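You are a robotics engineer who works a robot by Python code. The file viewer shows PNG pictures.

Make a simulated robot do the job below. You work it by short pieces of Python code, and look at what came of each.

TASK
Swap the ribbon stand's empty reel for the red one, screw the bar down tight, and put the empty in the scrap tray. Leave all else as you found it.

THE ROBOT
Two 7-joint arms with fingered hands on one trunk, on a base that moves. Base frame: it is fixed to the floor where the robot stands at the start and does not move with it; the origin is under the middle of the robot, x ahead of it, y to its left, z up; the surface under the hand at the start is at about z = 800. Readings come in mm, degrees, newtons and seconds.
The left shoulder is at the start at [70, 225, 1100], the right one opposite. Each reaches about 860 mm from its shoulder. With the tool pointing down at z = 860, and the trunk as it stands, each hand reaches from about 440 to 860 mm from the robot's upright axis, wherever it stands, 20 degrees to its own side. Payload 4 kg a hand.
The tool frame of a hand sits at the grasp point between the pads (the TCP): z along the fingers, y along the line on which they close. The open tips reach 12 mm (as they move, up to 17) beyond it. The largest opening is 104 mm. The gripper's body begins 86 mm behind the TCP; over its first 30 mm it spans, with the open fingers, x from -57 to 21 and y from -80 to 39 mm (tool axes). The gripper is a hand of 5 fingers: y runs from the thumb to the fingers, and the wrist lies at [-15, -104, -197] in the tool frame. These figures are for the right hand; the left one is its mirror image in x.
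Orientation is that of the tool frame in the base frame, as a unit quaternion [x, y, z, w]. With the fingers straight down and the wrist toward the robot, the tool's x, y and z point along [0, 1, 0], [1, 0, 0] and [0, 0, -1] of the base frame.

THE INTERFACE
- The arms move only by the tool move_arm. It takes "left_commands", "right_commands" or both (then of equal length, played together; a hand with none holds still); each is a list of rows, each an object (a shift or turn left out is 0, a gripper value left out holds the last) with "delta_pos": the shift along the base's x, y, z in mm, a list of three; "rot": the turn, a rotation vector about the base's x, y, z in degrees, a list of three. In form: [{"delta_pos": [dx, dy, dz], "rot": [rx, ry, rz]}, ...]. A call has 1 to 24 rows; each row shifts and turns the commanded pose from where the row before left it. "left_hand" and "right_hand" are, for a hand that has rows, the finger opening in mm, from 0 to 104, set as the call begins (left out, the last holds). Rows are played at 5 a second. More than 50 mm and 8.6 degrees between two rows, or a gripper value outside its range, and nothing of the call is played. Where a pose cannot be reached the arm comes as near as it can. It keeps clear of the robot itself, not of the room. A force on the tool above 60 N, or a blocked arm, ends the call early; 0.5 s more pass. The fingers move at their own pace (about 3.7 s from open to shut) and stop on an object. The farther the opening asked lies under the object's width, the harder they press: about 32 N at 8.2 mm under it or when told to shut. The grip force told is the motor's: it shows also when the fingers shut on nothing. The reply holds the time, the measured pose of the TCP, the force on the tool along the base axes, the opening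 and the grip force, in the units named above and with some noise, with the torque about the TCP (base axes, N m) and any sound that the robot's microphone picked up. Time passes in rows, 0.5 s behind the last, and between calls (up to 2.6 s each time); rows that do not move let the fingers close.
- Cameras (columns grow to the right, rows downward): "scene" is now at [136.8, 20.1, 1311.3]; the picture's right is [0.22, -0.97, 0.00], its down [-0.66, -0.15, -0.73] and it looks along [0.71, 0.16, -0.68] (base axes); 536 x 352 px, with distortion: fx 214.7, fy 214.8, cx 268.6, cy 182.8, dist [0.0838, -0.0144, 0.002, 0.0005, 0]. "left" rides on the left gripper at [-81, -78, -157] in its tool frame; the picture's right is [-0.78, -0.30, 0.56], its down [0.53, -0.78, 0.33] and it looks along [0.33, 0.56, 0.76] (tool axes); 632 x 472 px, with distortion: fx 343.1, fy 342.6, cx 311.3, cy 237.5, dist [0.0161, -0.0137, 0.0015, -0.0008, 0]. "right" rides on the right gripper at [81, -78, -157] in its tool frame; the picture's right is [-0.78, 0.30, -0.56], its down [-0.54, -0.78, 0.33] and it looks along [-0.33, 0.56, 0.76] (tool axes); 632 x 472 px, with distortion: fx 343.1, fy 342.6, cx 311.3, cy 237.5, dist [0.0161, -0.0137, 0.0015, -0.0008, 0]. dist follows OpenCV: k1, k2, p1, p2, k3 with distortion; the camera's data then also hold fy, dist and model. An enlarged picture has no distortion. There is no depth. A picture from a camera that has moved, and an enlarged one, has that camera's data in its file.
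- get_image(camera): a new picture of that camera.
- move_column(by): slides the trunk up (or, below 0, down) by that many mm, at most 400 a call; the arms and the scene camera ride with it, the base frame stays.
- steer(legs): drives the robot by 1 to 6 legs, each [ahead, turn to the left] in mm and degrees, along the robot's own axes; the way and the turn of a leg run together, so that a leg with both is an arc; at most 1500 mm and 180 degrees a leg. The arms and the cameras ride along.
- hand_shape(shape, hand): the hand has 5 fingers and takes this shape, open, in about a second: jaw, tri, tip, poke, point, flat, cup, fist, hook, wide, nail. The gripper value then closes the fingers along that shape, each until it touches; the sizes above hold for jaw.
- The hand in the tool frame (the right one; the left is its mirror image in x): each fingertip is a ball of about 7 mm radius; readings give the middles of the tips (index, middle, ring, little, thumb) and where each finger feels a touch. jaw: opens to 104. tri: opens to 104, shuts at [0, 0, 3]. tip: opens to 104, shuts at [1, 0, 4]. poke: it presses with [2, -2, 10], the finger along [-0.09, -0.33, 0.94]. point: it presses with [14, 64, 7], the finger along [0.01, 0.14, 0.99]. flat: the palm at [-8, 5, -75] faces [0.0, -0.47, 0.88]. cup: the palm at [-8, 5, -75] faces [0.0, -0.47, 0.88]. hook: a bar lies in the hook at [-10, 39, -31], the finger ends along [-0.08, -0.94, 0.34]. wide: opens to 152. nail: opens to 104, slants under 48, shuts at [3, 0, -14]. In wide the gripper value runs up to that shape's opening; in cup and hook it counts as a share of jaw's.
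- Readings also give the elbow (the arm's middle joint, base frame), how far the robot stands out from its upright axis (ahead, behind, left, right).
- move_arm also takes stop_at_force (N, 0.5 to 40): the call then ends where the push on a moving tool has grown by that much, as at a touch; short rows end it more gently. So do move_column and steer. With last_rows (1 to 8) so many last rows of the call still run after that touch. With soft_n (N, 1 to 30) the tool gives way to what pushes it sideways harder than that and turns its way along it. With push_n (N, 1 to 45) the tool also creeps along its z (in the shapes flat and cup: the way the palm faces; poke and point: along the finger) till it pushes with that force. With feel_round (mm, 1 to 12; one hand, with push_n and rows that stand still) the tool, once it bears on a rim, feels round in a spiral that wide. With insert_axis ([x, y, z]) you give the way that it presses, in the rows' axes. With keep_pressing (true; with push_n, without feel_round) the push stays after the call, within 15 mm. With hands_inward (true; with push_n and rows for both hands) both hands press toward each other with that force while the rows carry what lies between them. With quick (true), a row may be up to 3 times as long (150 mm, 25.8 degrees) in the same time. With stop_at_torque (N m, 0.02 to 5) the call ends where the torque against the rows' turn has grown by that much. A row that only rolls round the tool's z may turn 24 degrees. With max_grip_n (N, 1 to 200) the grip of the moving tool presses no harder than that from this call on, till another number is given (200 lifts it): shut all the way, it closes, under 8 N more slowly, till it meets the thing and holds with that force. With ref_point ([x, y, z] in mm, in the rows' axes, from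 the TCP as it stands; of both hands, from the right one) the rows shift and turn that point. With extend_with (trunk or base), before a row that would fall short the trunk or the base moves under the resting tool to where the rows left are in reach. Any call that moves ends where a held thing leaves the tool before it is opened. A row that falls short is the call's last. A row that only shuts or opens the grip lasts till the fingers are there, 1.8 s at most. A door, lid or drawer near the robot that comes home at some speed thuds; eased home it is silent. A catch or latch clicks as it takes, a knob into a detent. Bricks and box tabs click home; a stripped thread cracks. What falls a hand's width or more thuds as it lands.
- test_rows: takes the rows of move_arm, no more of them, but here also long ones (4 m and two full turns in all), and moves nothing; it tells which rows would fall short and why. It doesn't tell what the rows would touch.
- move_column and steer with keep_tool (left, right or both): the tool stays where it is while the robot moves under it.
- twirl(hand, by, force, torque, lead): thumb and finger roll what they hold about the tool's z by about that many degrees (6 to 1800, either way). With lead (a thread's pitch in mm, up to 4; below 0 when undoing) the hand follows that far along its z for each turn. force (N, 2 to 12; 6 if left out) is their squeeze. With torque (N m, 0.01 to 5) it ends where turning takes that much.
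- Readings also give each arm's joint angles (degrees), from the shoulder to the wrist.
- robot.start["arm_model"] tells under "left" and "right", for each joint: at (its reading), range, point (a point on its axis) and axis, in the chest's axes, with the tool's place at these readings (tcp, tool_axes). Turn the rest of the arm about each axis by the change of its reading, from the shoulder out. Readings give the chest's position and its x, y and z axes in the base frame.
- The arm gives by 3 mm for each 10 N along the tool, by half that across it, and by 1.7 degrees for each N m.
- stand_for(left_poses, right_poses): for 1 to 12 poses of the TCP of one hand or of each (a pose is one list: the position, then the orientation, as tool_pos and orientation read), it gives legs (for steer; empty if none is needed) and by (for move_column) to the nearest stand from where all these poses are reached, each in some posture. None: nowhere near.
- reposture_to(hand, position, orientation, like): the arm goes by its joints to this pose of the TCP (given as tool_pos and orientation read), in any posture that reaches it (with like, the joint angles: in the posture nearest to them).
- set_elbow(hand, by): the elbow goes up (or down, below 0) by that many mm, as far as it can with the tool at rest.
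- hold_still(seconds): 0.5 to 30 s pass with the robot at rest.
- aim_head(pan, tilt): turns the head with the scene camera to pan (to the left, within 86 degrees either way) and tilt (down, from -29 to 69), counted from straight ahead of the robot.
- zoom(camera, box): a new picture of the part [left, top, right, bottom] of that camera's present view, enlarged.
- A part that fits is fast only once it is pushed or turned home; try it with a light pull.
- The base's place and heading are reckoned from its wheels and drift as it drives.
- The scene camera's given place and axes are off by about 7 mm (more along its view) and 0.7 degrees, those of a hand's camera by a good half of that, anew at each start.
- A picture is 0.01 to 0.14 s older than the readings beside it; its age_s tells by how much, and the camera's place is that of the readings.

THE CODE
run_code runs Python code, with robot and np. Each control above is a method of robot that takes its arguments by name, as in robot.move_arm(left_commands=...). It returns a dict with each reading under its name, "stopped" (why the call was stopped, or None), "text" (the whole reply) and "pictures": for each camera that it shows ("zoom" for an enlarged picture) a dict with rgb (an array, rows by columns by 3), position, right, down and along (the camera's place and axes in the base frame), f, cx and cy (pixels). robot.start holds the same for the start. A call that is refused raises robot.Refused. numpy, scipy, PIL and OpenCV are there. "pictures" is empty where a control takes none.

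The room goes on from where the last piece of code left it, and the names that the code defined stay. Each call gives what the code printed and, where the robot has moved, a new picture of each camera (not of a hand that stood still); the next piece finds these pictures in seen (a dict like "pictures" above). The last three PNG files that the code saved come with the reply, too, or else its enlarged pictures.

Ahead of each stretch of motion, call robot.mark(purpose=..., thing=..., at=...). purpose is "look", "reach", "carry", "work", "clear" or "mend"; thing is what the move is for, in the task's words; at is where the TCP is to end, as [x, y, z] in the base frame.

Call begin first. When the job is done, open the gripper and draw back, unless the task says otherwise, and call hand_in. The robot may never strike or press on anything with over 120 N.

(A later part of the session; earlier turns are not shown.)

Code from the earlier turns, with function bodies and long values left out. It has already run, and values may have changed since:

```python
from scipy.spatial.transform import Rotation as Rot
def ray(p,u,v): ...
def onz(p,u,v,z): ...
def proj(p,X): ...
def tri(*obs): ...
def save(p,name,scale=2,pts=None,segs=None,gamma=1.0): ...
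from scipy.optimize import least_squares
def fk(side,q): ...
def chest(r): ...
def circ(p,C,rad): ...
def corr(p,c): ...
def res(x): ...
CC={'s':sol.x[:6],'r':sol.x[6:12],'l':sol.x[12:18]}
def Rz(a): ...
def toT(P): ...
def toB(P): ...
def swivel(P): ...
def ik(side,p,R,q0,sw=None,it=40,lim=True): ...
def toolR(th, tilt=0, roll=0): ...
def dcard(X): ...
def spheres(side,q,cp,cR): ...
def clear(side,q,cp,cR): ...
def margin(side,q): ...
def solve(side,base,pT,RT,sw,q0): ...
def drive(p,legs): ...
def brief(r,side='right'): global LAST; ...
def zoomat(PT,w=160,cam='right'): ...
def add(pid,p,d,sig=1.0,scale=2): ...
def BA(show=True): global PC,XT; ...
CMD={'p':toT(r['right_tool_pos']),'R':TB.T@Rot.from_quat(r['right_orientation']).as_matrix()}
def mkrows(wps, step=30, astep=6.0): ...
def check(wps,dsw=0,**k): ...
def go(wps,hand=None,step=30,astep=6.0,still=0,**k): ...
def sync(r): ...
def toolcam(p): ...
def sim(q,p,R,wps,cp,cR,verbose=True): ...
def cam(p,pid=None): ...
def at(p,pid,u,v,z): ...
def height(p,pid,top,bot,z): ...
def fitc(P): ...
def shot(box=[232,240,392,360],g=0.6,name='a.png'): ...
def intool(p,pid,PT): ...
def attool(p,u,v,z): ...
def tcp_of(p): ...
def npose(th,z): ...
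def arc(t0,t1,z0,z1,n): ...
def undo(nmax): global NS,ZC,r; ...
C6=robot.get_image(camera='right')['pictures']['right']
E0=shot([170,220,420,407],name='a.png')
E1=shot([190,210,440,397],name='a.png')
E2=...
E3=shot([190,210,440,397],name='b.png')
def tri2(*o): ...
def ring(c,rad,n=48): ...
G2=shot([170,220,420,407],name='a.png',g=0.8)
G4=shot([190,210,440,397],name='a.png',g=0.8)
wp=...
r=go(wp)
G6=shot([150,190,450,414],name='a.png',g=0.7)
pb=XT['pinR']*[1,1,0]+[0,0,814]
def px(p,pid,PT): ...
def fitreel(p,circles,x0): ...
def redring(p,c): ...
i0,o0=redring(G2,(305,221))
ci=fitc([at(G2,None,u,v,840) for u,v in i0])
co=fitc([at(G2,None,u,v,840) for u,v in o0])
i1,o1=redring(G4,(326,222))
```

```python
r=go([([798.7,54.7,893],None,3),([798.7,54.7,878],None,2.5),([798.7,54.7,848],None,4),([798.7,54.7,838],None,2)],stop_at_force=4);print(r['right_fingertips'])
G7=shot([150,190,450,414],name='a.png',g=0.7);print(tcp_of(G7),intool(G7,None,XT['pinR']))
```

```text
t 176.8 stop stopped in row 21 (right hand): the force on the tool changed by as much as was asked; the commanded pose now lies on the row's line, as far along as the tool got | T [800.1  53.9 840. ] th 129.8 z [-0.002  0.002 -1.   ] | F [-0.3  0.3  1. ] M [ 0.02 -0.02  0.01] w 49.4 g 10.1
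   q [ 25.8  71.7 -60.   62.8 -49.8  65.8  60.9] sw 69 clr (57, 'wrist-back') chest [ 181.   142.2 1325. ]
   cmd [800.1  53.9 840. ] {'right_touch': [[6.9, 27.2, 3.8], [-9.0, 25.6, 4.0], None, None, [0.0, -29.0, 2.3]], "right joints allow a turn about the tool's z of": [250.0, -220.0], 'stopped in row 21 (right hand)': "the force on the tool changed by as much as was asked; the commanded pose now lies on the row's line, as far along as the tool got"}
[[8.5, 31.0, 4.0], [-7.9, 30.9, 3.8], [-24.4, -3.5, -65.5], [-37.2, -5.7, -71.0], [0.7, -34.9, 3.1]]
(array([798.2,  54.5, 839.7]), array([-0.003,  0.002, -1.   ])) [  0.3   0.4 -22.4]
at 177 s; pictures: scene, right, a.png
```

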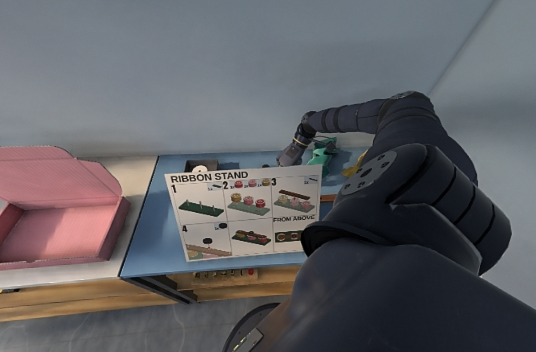

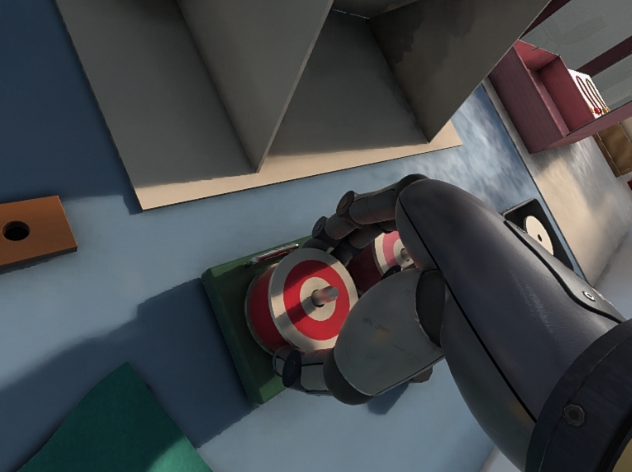

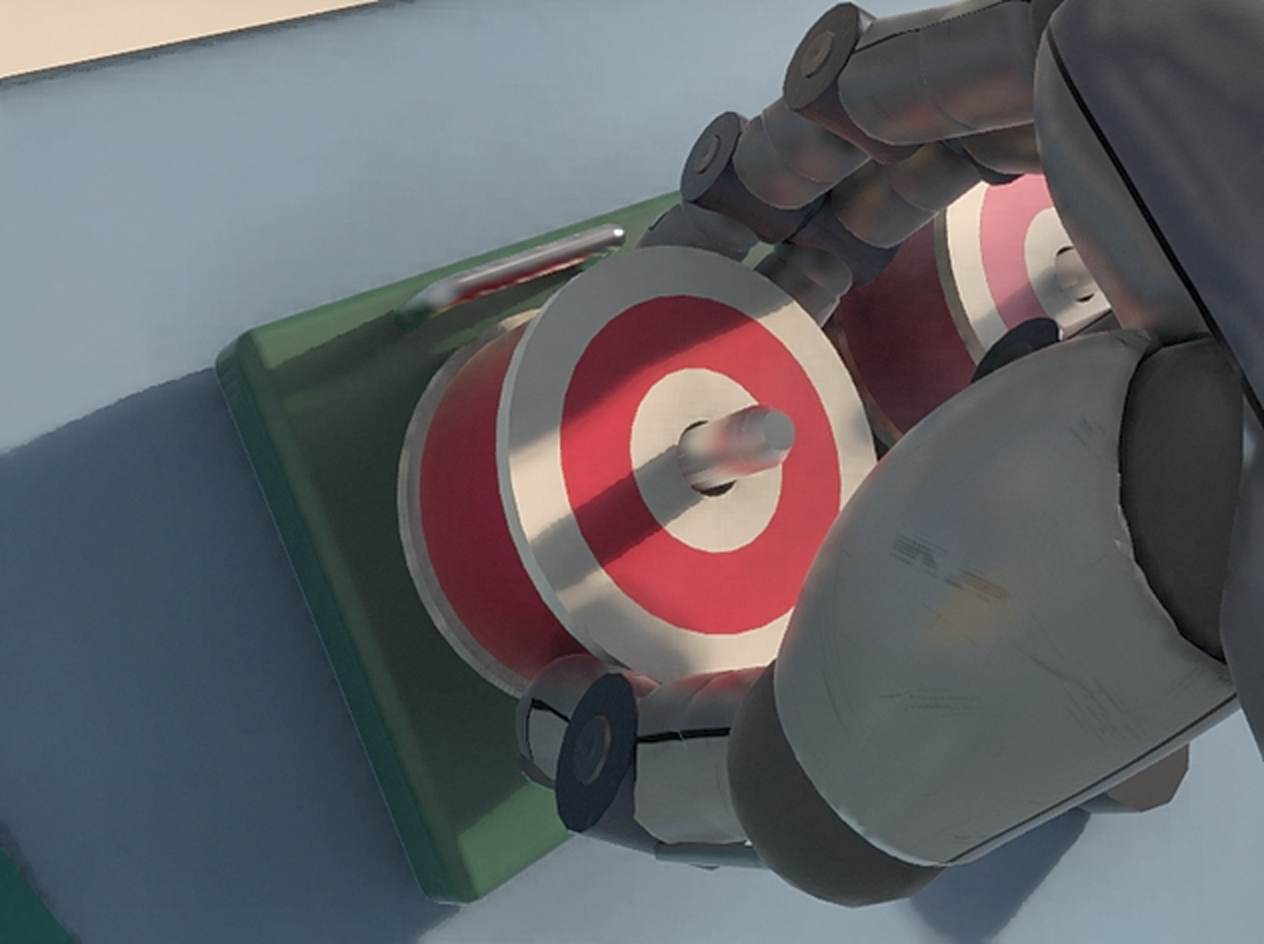

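```python
H=np.array([at(C6,None,u,v,809) for u,v in [(150,434),(416,571),(618,675)]]);print(H.round(1))
d=H[2]-H[0];thb=180+np.degrees(np.arctan2(-d[0],d[1]));print(thb)
robot.mark(purpose="clear",thing="red reel on the stand",at=toB([800,54,885]).tolist())
r=go([],hand=72,still=1)
wp=[(CMD['p']+[0,0,20],toolR(130),8),([799,50,886],None,14),([790,-10,895],toolR(143),30),([750,-100,885],toolR(165),30),([H[1,0],H[1,1],850],toolR(thb),20)]
check(wp)
robot.mark(purpose="reach",thing="bar",at=toB([H[1,0],H[1,1],812]).tolist())
r=go(wp)
K0=shot([60,160,400,414],name='a.png',g=0.7);print(tcp_of(K0))
```

```text
[[ 713.4 -224.1  809. ]
 [ 712.8 -139.8  809. ]
 [ 711.9  -55.9  809. ]]
180.53938217344714
t 178.3 stop None | T [800.2  54.1 839.5] th 129.8 z [-0.002  0.002 -1.   ] | F [ 0.5 -0.4  0. ] M [ 0.01 -0.01 -0.01] w 72.2 g 0.0
   q [ 25.8  71.7 -60.   62.7 -49.8  65.8  60.9] sw 69 clr (57, 'wrist-back') chest [ 181.3  142.2 1325.1]
   cmd [800.1  53.9 840. ] {'left_mean force': [0.08, 0.24, -0.3], 'right_mean force': [-0.17, 0.07, 0.64], "right joints allow a turn about the tool's z of": [250.0, -220.0]}
fixed 16 rows; worst (53, 'wrist-back', [790.0, -10.0, 895.0]) err 0.1 q [-39.  72.   5.  75. -81.  88.  20.] sw 69
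minnorm 16 rows; worst (53, 'wrist-back', [790.0, -10.0, 895.0]) err 0.1 q [ 13.  88. -69.  75. -58.  71.  14.] sw 41
every row is in reach
right fingertips at the last pose, as now bent (base frame): [[682.0, 75.0, 846.0], [675.0, 91.0, 846.0], [718.0, 124.0, 907.0], [715.0, 135.0, 914.0], [761.0, 113.0, 847.0]]
t 181.9 stop None | T [ 711.6 -139.6  850.3] th 180.4 z [-0.002  0.003 -1.   ] | F [0.5 0.2 0.3] M [-0.01 -0.03  0.01] w 72.2 g 0.2
   q [ 11.4  87.8 -67.6  75.  -57.5  71.1  13.8] sw 41 clr (113, 'palm-card') chest [ 181.3  142.1 1325.1]
   cmd [ 712.8 -139.8  850. ] {"right joints allow a turn about the tool's z of": [190.0, -130.0]}
(array([ 711. , -140.4,  851.1]), array([-0.002,  0.005, -1.   ]))
at 182 s; pictures: scene, right, a.png
```

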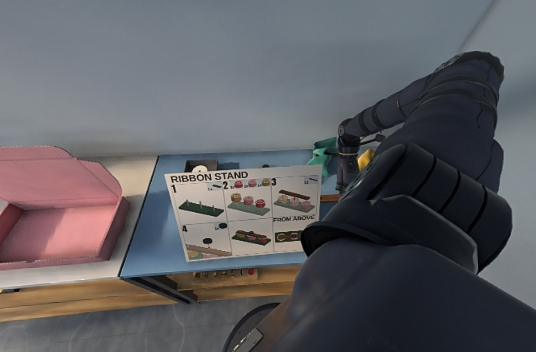

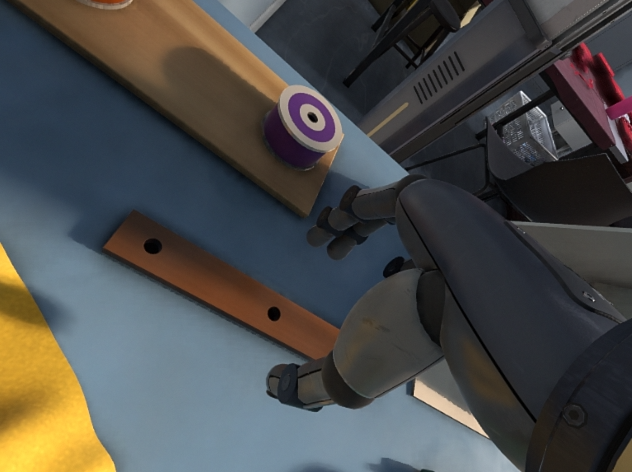

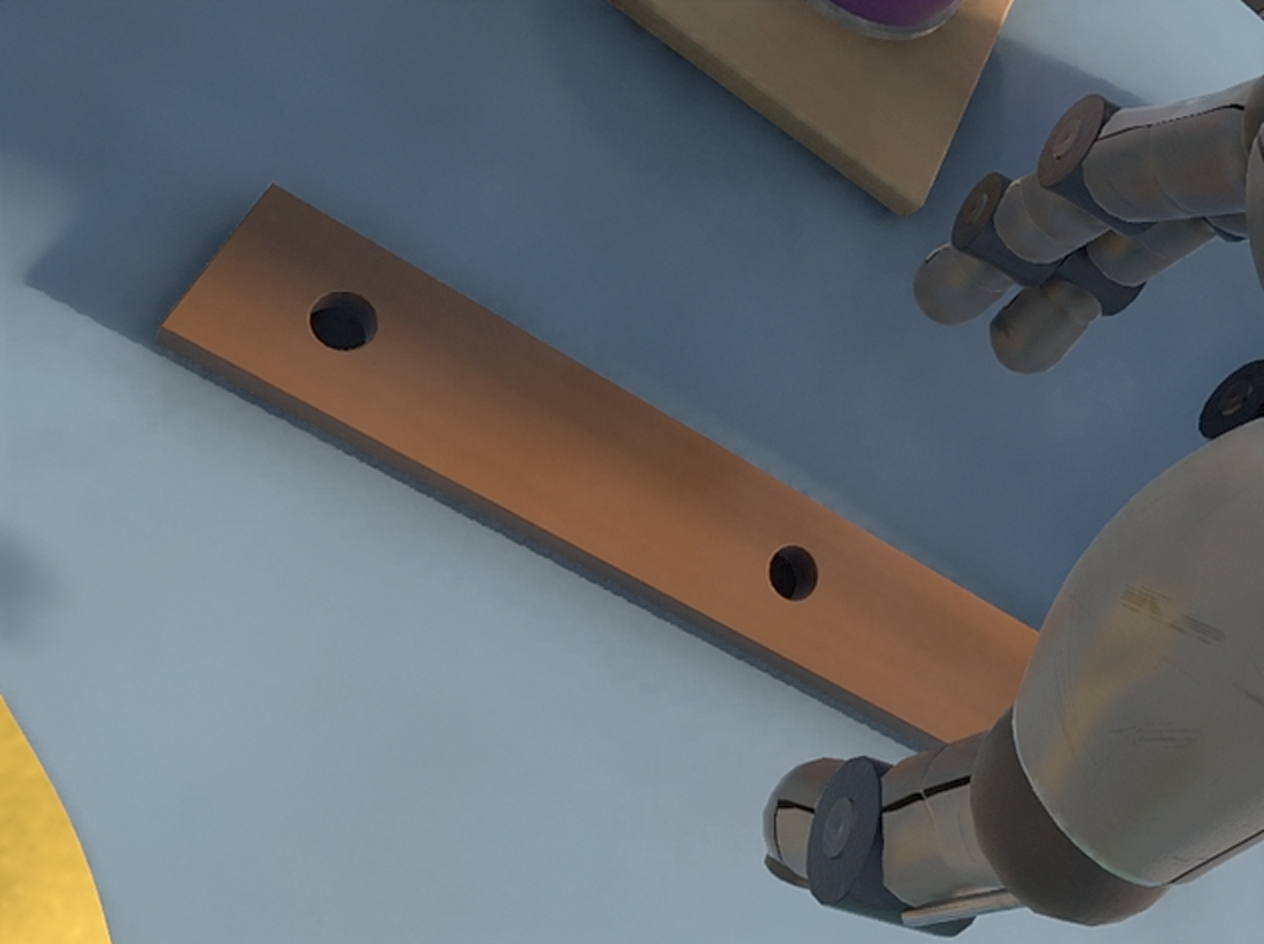

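```python
H2=np.array([at(K0,None,u,v,809) for u,v in [(344,320.5),(794,573)]]);print(H2.round(1),[intool(K0,None,h) for h in H2])
r=go([([712.8,-139.5,822],toolR(180.5),5)],hand=38)
r=go([([712.8,-139.5,815],None,3.5),([712.8,-139.5,807],None,1.4)],stop_at_force=4);print(r['right_fingertips'])
K1=shot([60,150,400,404],name='a.png',g=0.7);print(tcp_of(K1),[intool(K1,None,h) for h in H2])
```

```text
[[ 712.7 -225.4  809. ]
 [ 711.8 -140.8  809. ]] [array([85.2, -1. , 41.7]), array([ 0.6, -0.9, 42.1])]
t 183.6 stop None | T [ 711.7 -139.4  820.8] th 180.4 z [-0.002  0.003 -1.   ] | F [ 0.2 -0.2 -0.5] M [ 0.03 -0.02  0.01] w 38.0 g 0.0
   q [ 11.2  83.  -67.7  69.9 -58.8  70.8  12.9] sw 41 clr (118, 'wrist-back') chest [ 181.3  142.2 1325.1]
   cmd [ 712.8 -139.5  822. ] {"right joints allow a turn about the tool's z of": [190.0, -130.0]}
t 185.6 stop stopped in row 7 (right hand): the force on the tool changed by as much as was asked; the commanded pose now lies on the row's line, as far along as the tool got | T [ 711.5 -138.   812.4] th 180.4 z [-0.002  0.003 -1.   ] | F [0.5 0.7 0.5] M [0.   0.01 0.  ] w 38.4 g 0.0
   q [ 11.3  81.3 -67.7  68.1 -59.3  70.8  12.6] sw 42 clr (116, 'fore-card') chest [ 181.1  142.2 1325. ]
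   cmd [ 711.5 -138.   812.4] {'right_touch': [[12.2, 27.8, 12.6], None, None, None, None], "right joints allow a turn about the tool's z of": [190.0, -130.0], 'stopped in row 7 (right hand)': "the force on the tool changed by as much as was asked; the commanded pose now lies on the row's line, as far along as the tool got"}
[[9.5, 26.7, 3.9], [-9.6, 26.3, 3.9], [-25.1, -6.8, -54.8], [-35.6, -7.9, -62.3], [0.0, -26.6, 2.5]]
(array([ 711.5, -138.6,  813.5]), array([-0.003,  0.003, -1.   ])) [array([86.8, -0.7,  4.2]), array([ 2.2, -0.3,  4.5])]
at 186 s; pictures: scene, right, a.png
```

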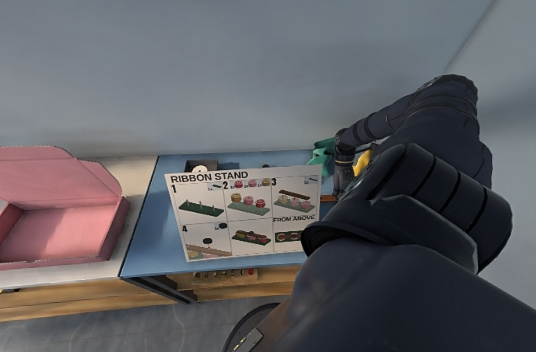

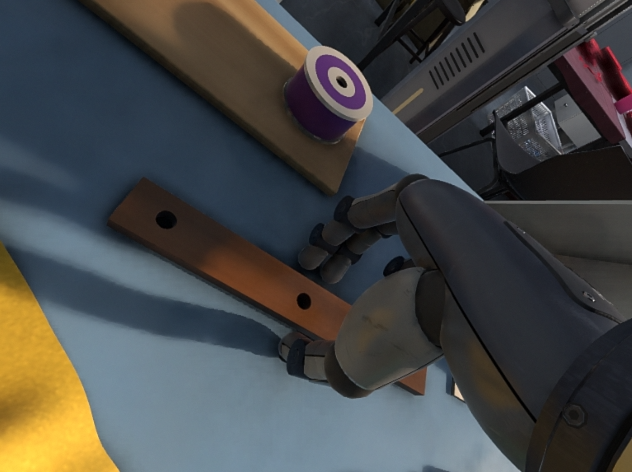

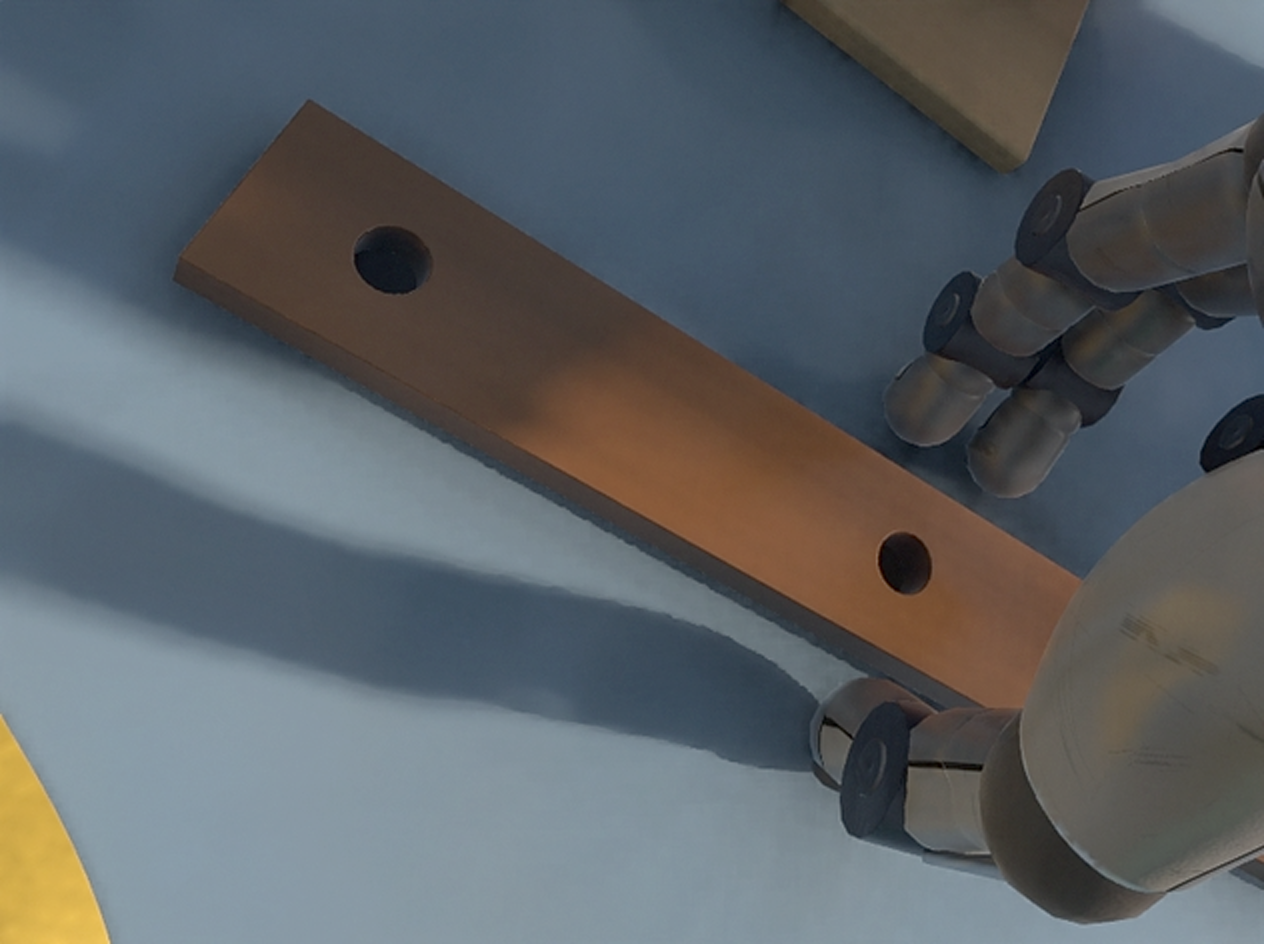

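```python
Rb=Rot.from_euler('y',1.0,degrees=True).as_matrix()@toolR(180.5)
r=go([(CMD['p']+[-0.3,-0.8,-0.3],Rb)],still=2,push_n=4);print(r['right_fingertips'])
r=go([],hand=0,max_grip_n=10,still=4,push_n=3);print(r['right_fingertips'])
K2=shot([60,150,400,404],name='a.png',g=0.7);print(tcp_of(K2),[intool(K2,None,h) for h in H2])
K2n=shot(name='b.png')
```

```text
t 186.6 stop None | T [ 712.8 -139.7  812.9] th 180.3 z [-0.011  0.002 -1.   ] | F [-0.5  0.3  5.7] M [ 0.01 -0.16  0.02] w 36.8 g 0.0
   q [ 11.5  80.8 -67.5  67.  -59.3  71.8  12.1] sw 42 clr (116, 'wrist-back') chest [ 180.5  142.2 1324.4]
   cmd [ 712.8 -139.7  812.9] {'left_mean force': [-0.04, -0.13, -0.01], 'right_mean force': [-0.28, 0.18, 4.57], 'right_touch': [None, None, None, None, [3.9, -29.5, 12.4]], "right joints allow a turn about the tool's z of": [190.0, -130.0]}
[[9.5, 26.7, 3.9], [-9.6, 26.3, 3.9], [-25.1, -6.8, -54.8], [-35.6, -7.9, -62.3], [-0.7, -25.7, 3.8]]
t 188.4 stop None | T [ 712.6 -139.8  812.8] th 180.3 z [-0.017  0.003 -1.   ] | F [ 0.6 -0.   2.8] M [-0.02 -0.02  0.03] w 23.9 g 9.7
   q [ 11.5  80.8 -67.5  66.9 -59.3  72.1  12. ] sw 42 clr (116, 'wrist-back') chest [ 180.3  140.3 1325.1]
   cmd [ 712.6 -139.8  812.8] {'left_mean force': [-0.34, -0.4, -0.17], 'right_mean force': [0.88, 0.62, 2.5], 'right_touch': [[8.0, 12.8, 5.0], [-7.9, 13.0, 5.2], None, None, [0.1, -16.0, 5.2]], "right joints allow a turn about the tool's z of": [190.0, -130.0]}
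[[7.5, 18.5, 3.8], [-7.8, 18.1, 4.5], [-24.8, -7.1, -62.4], [-36.0, -7.0, -68.0], [0.5, -19.9, 2.8]]
(array([ 712.4, -140. ,  812.4]), array([-0.016,  0.003, -1.   ])) [array([85.5,  0.1,  3.2]), array([0.8, 0.6, 3.4])]
at 188 s; pictures: scene, right, a.png, b.png
```

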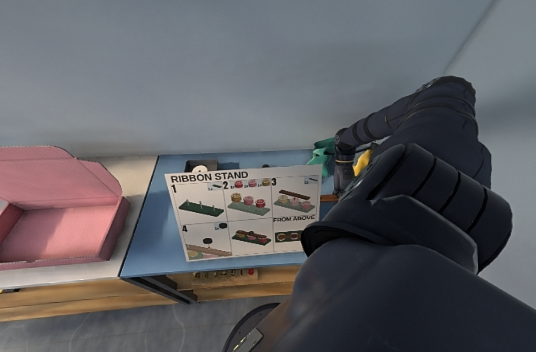

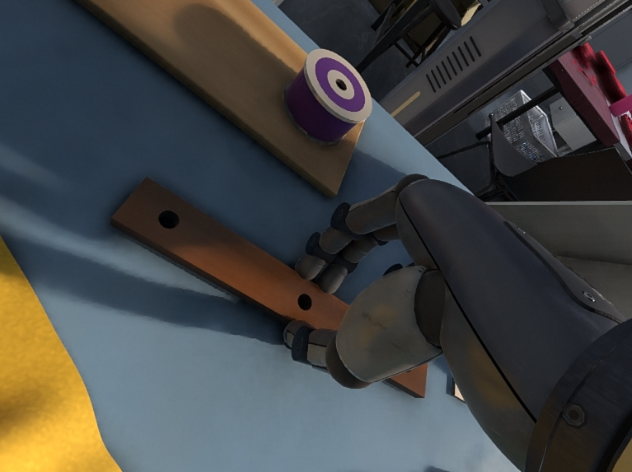

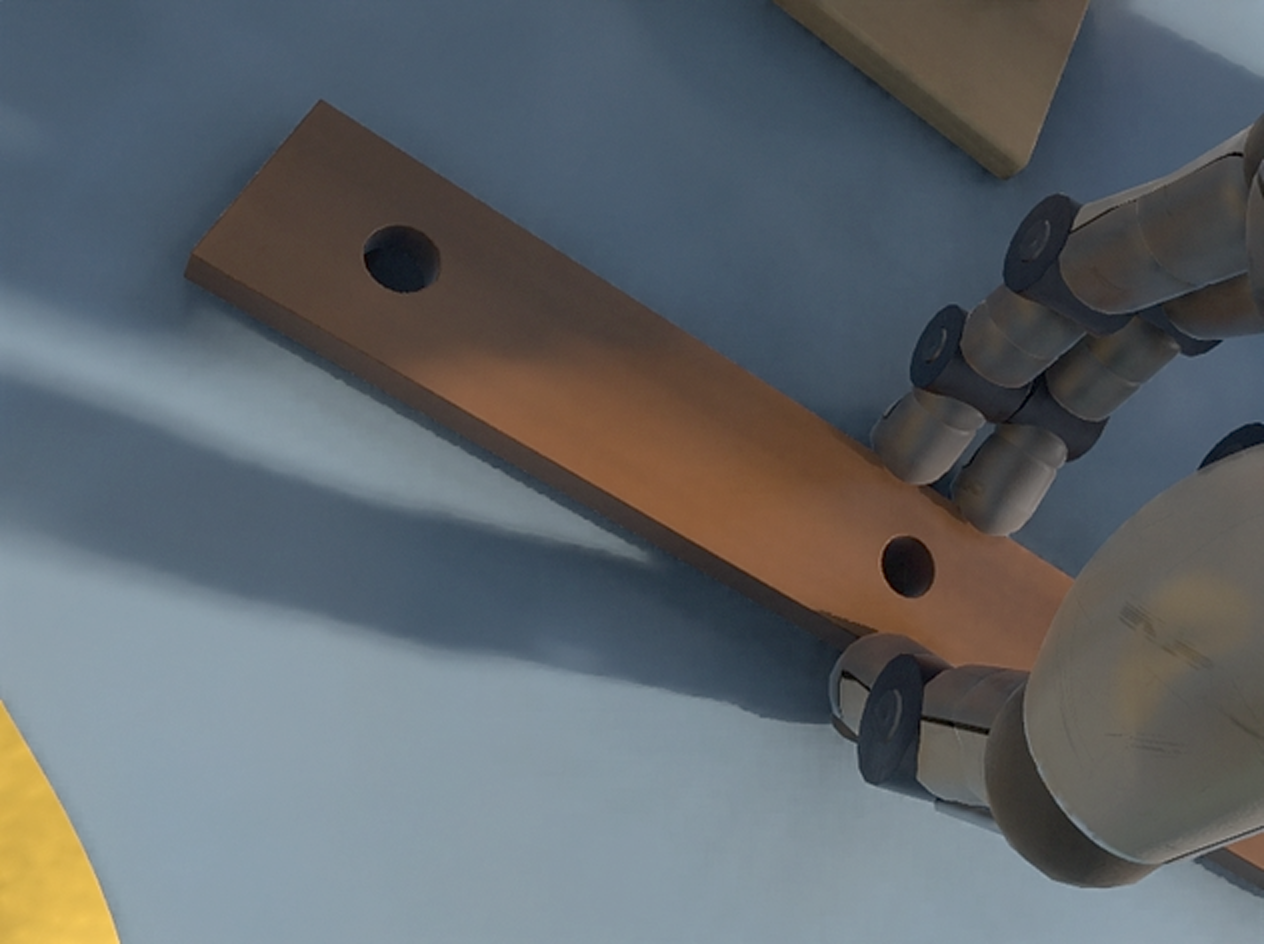

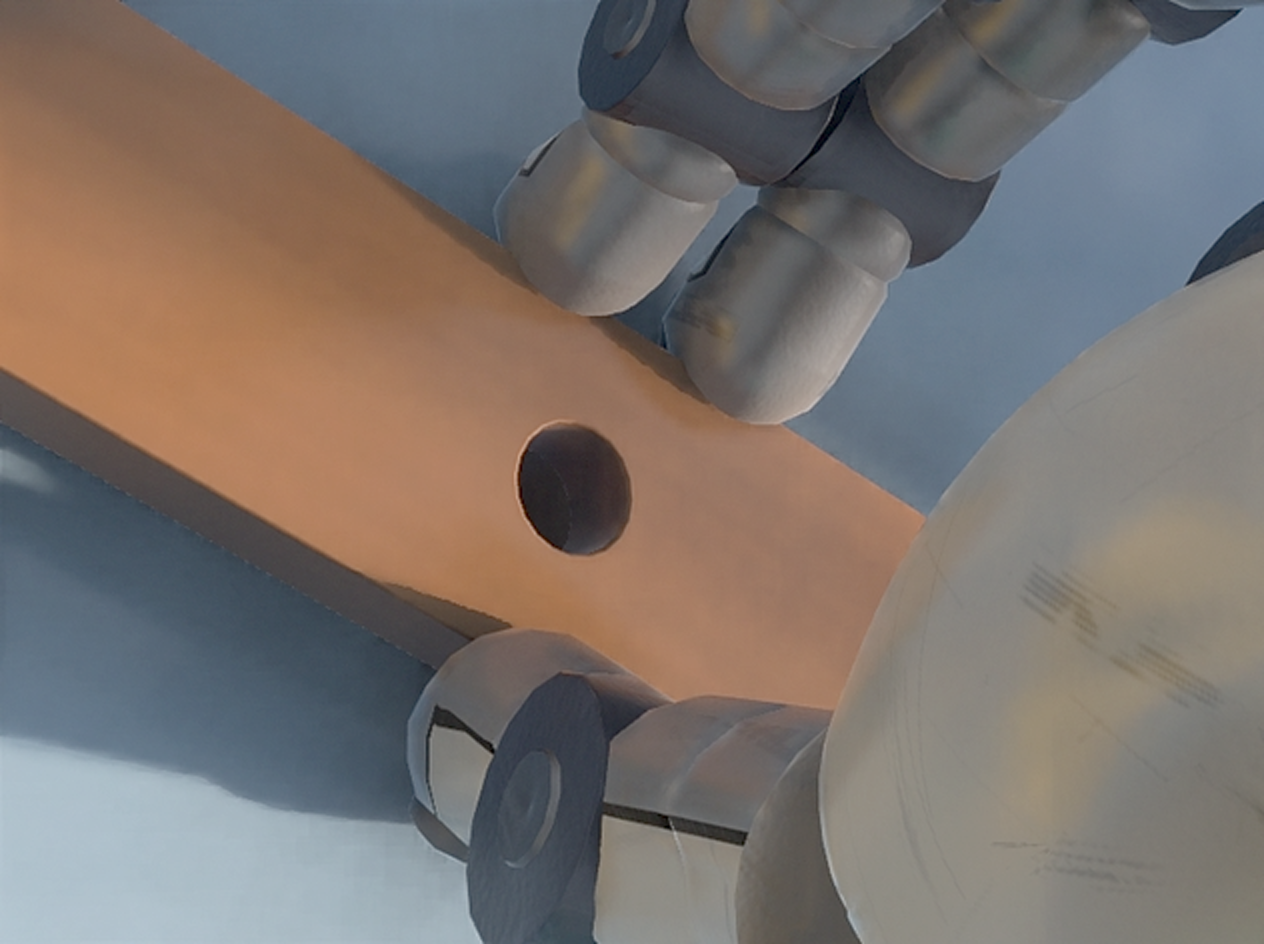

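```python
robot.mark(purpose="carry",thing="bar onto the three pins",at=toB([800,140,860]).tolist())
r=go([(CMD['p']+[0,0,10],None,5),(CMD['p']+[2,1,26],None,8)]);print(r['right_fingertips'])
K3=shot([60,150,400,404],name='a.png',g=0.7);print(tcp_of(K3))
K3n=shot(name='b.png')
```

```text
t 189.9 stop None | T [ 715.2 -138.5  835.8] th 180.3 z [-0.017  0.003 -1.   ] | F [-0.4 -0.6 -0.4] M [ 0.02 -0.02 -0.03] w 15.2 g 9.8
   q [ 11.7  84.7 -67.   71.1 -58.5  72.8  13.2] sw 42 clr (113, 'wrist-back') chest [ 180.7  140.  1325.1]
   cmd [ 714.6 -138.8  838.8] {'right_touch': [[7.4, 9.9, 5.4], [-8.7, 9.7, 5.0], None, None, [-6.1, -17.2, 11.4]], "right joints allow a turn about the tool's z of": [190.0, -130.0]}
[[7.9, 14.8, 5.1], [-9.1, 15.6, 5.0], [-25.1, -5.5, -65.0], [-37.7, -6.0, -72.0], [-1.5, -16.5, 3.6]]
(array([ 713.8, -139.6,  836.4]), array([-0.017,  0.002, -1.   ]))
at 190 s; pictures: scene, right, a.png, b.png
```

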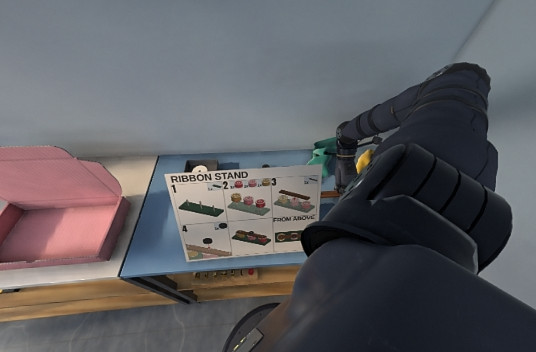

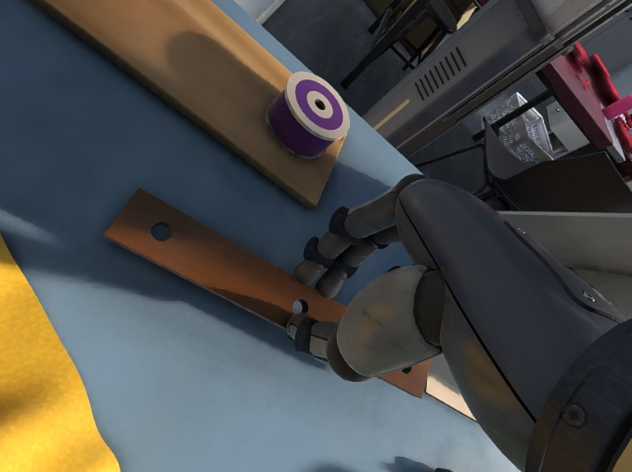

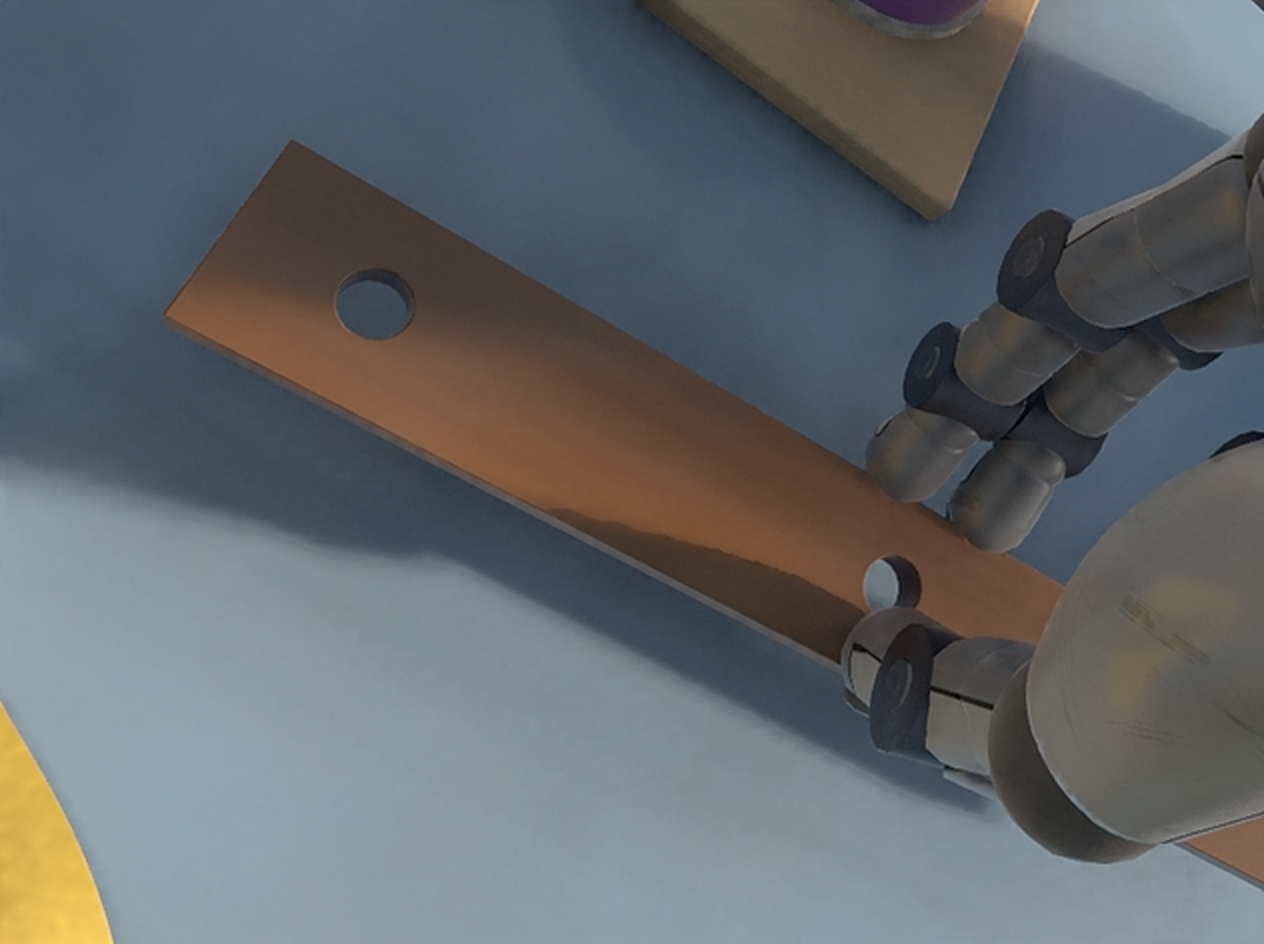

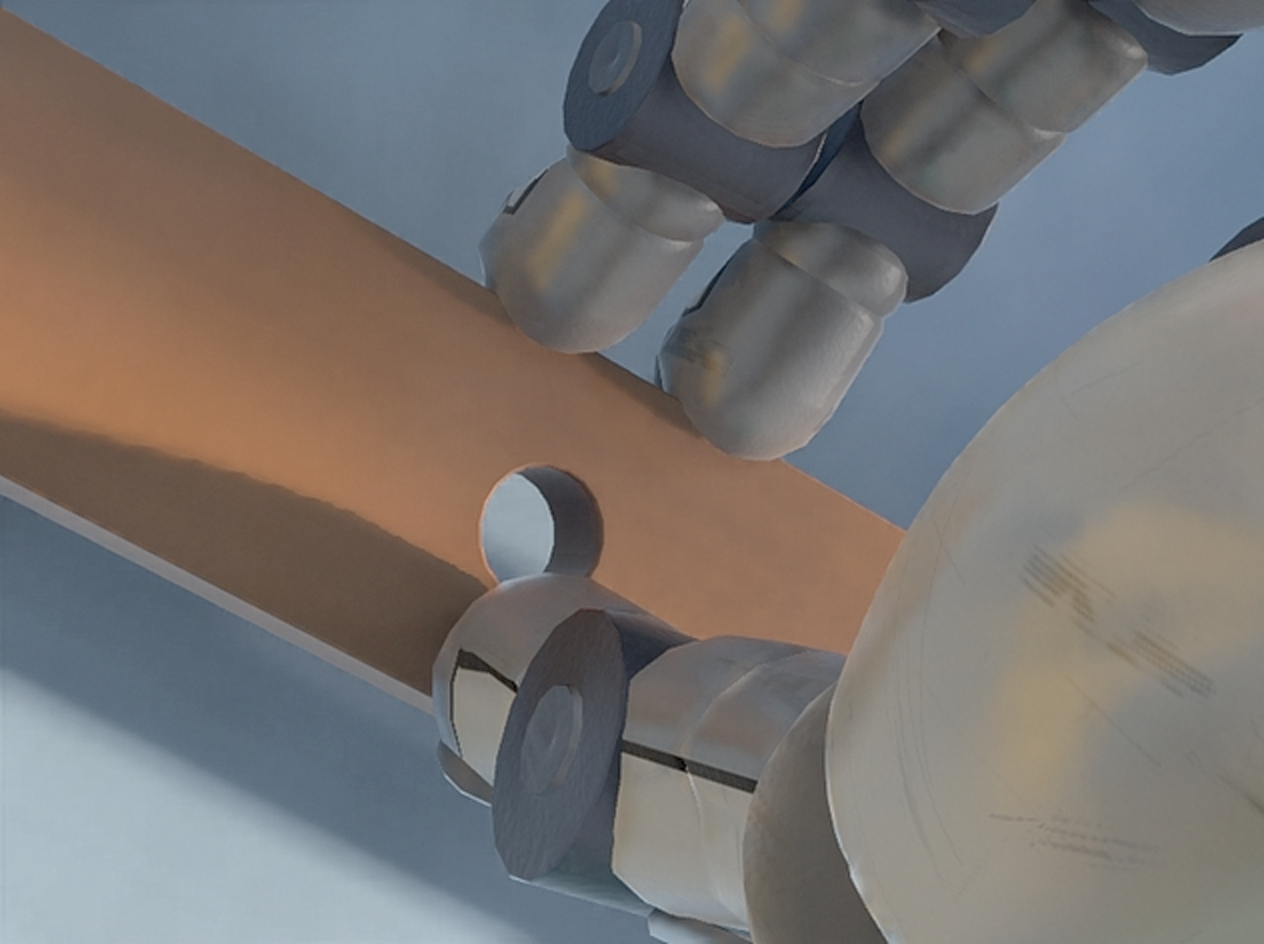

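```python
robot.mark(purpose="mend",thing="bar slipping in the grip, set down to grip anew",at=toB([713,-139,816]).tolist())
r=go([([713,-139.5,826],None,5),([713,-139.5,815],None,2)],stop_at_force=2.5);print(r['right_fingertips'])
r=go([(CMD['p'],None),(CMD['p']+[0,0,2],toolR(180.5),2),([713,-139.5,838],None,10)],hand=40)
r=robot.hand_shape(shape='nail',hand='right');brief(r);print(r['right_fingertips'])
K4=shot([60,150,400,404],name='a.png',g=0.7);print(tcp_of(K4))
```

```text
t 192.0 stop stopped in row 8 (right hand): the force on the tool changed by as much as was asked; the commanded pose now lies on the row's line, as far along as the tool got | T [ 712.4 -138.8  818.6] th 180.3 z [-0.017  0.003 -1.   ] | F [0.  0.4 0.6] M [-0.03  0.02 -0.01] w 14.6 g 9.9
   q [ 11.3  81.8 -67.2  68.2 -59.1  72.2  12.5] sw 42 clr (116, 'wrist-back') chest [ 180.6  140.1 1325. ]
   cmd [ 712.4 -138.8  818.6] {'right_touch': [[8.2, 8.9, 4.8], [-7.5, 10.6, 5.3], None, None, [-4.9, -17.0, 11.2]], "right joints allow a turn about the tool's z of": [190.0, -130.0], 'stopped in row 8 (right hand)': "the force on the tool changed by as much as was asked; the commanded pose now lies on the row's line, as far along as the tool got"}
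[[8.4, 14.6, 4.1], [-8.4, 15.5, 3.8], [-25.1, -5.5, -65.0], [-37.7, -6.0, -72.0], [0.0, -16.0, 2.5]]
t 194.1 stop None | T [ 712.5 -139.4  838.5] th 180.7 z [-0.    -0.003 -1.   ] | F [-0.3  0.9 -0.5] M [-0.01  0.    0.03] w 41.1 g 0.1
   q [ 11.   85.7 -67.1  73.1 -58.8  71.1  14. ] sw 41 clr (118, 'palm-card') chest [ 180.6  140.1 1325.1]
   cmd [ 713.  -139.5  838. ] {"right joints allow a turn about the tool's z of": [190.0, -130.0]}
t 195.0 stop None | T [ 712.4 -139.2  838. ] th 180.7 z [-0.002 -0.004 -1.   ] | F [ 0.1 -0.6 -1.2] M [ 0.01  0.01 -0.02] w 92.3 g 0.1
   q [ 11.   85.6 -67.1  73.  -58.8  71.1  14. ] sw 41 clr (118, 'palm-card') chest [ 180.7  140.  1325.1]
[[-0.1, 58.3, 2.0], [-9.0, -2.5, -42.5], [-24.7, -6.9, -55.4], [-36.0, -7.9, -61.8], [0.1, -59.2, 1.4]]
(array([ 711.8, -140.6,  837.8]), array([-0.001, -0.004, -1.   ]))
at 196 s; pictures: scene, right, a.png
```

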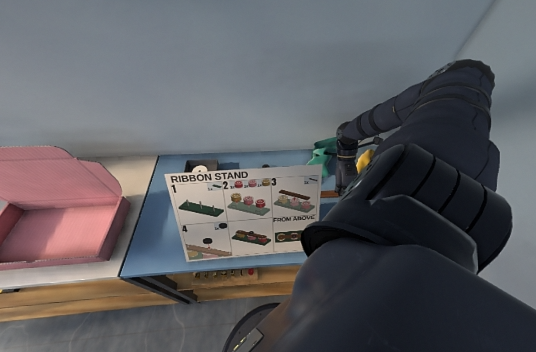

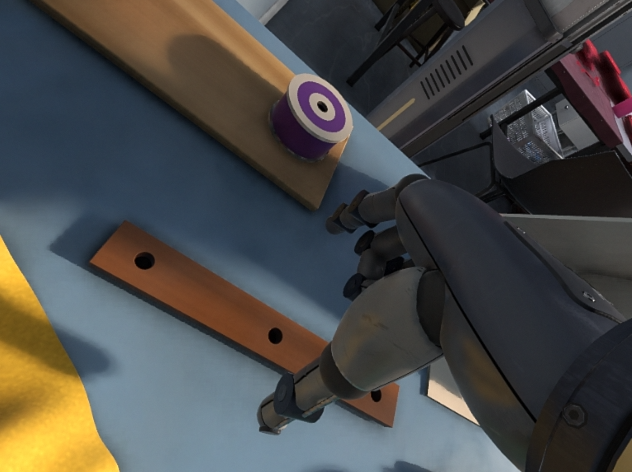

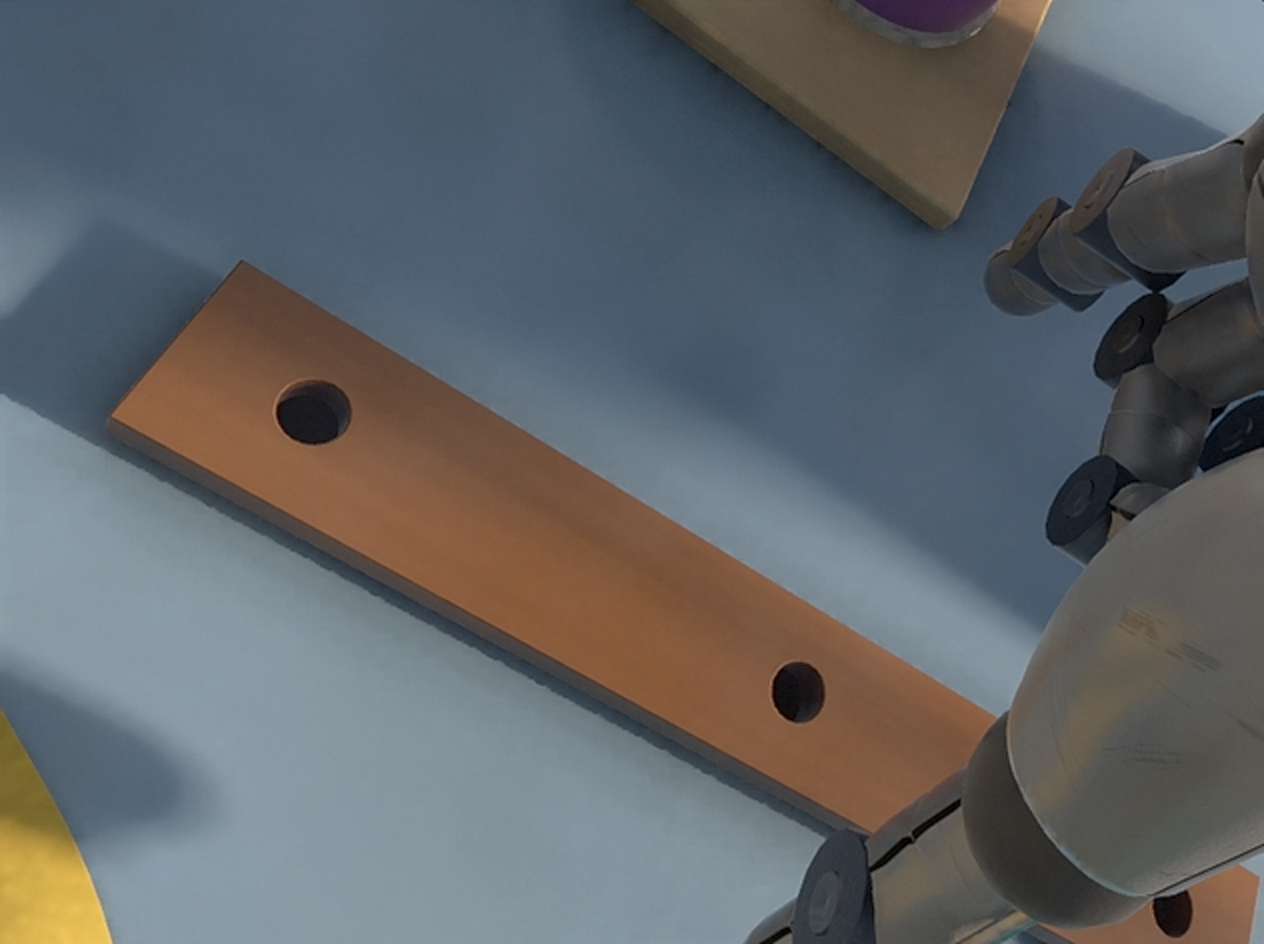

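```python
H3=np.array([at(K4,None,u,v,808.5) for u,v in [(314,412),(798,692),(1174,911)]]);print(H3.round(1),[intool(K4,None,h) for h in H3])
d=H3[2]-H3[0];thb=180+np.degrees(np.arctan2(-d[0],d[1]));print(thb)
robot.mark(purpose="reach",thing="bar",at=toB([H3[1,0],H3[1,1],800]).tolist())
r=go([([H3[1,0]+0.8,H3[1,1]+0.8,824],toolR(thb),1.5)],hand=40,still=2);print(r['right_fingertips'])
K5=shot([200,210,420,374],name='a.png',g=0.6);print(tcp_of(K5),[intool(K5,None,h) for h in H3])
```

```text
[[ 727.6 -224.8  808.5]
 [ 729.4 -140.6  808.5]
 [ 731.4  -55.6  808.5]] [array([ 84.3, -14.8,  29.6]), array([  0.1, -17.5,  29.3]), array([-84.9, -20.5,  29. ])]
178.70807674392972
t 199.5 stop None | T [ 730.3 -138.2  824. ] th 179.3 z [-0.002 -0.004 -1.   ] | F [ 0.9  0.4 -0.5] M [0.03 0.02 0.01] w 41.2 g 0.0
   q [ 12.7  81.3 -66.   65.3 -59.7  74.5  12.7] sw 45 clr (100, 'wrist-back') chest [ 180.6  140.1 1325.1]
   cmd [ 730.2 -139.8  824. ] {'left_mean force': [0.51, 0.45, 0.04], 'right_mean force': [-0.16, 0.07, 0.27], "right joints allow a turn about the tool's z of": [190.0, -130.0]}
[[2.5, 27.0, -13.6], [-9.0, -3.5, -46.8], [-23.1, -7.4, -55.9], [-37.3, -7.4, -62.5], [1.9, -27.9, -15.7]]
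(array([ 729.4, -139.9,  825.6]), array([-0.003, -0.004, -1.   ])) [array([84.8,  0.6, 17.5]), array([ 0.6, -0.1, 17.1]), array([-84.5,  -1. ,  16.8])]
at 200 s; pictures: scene, right, a.png
```

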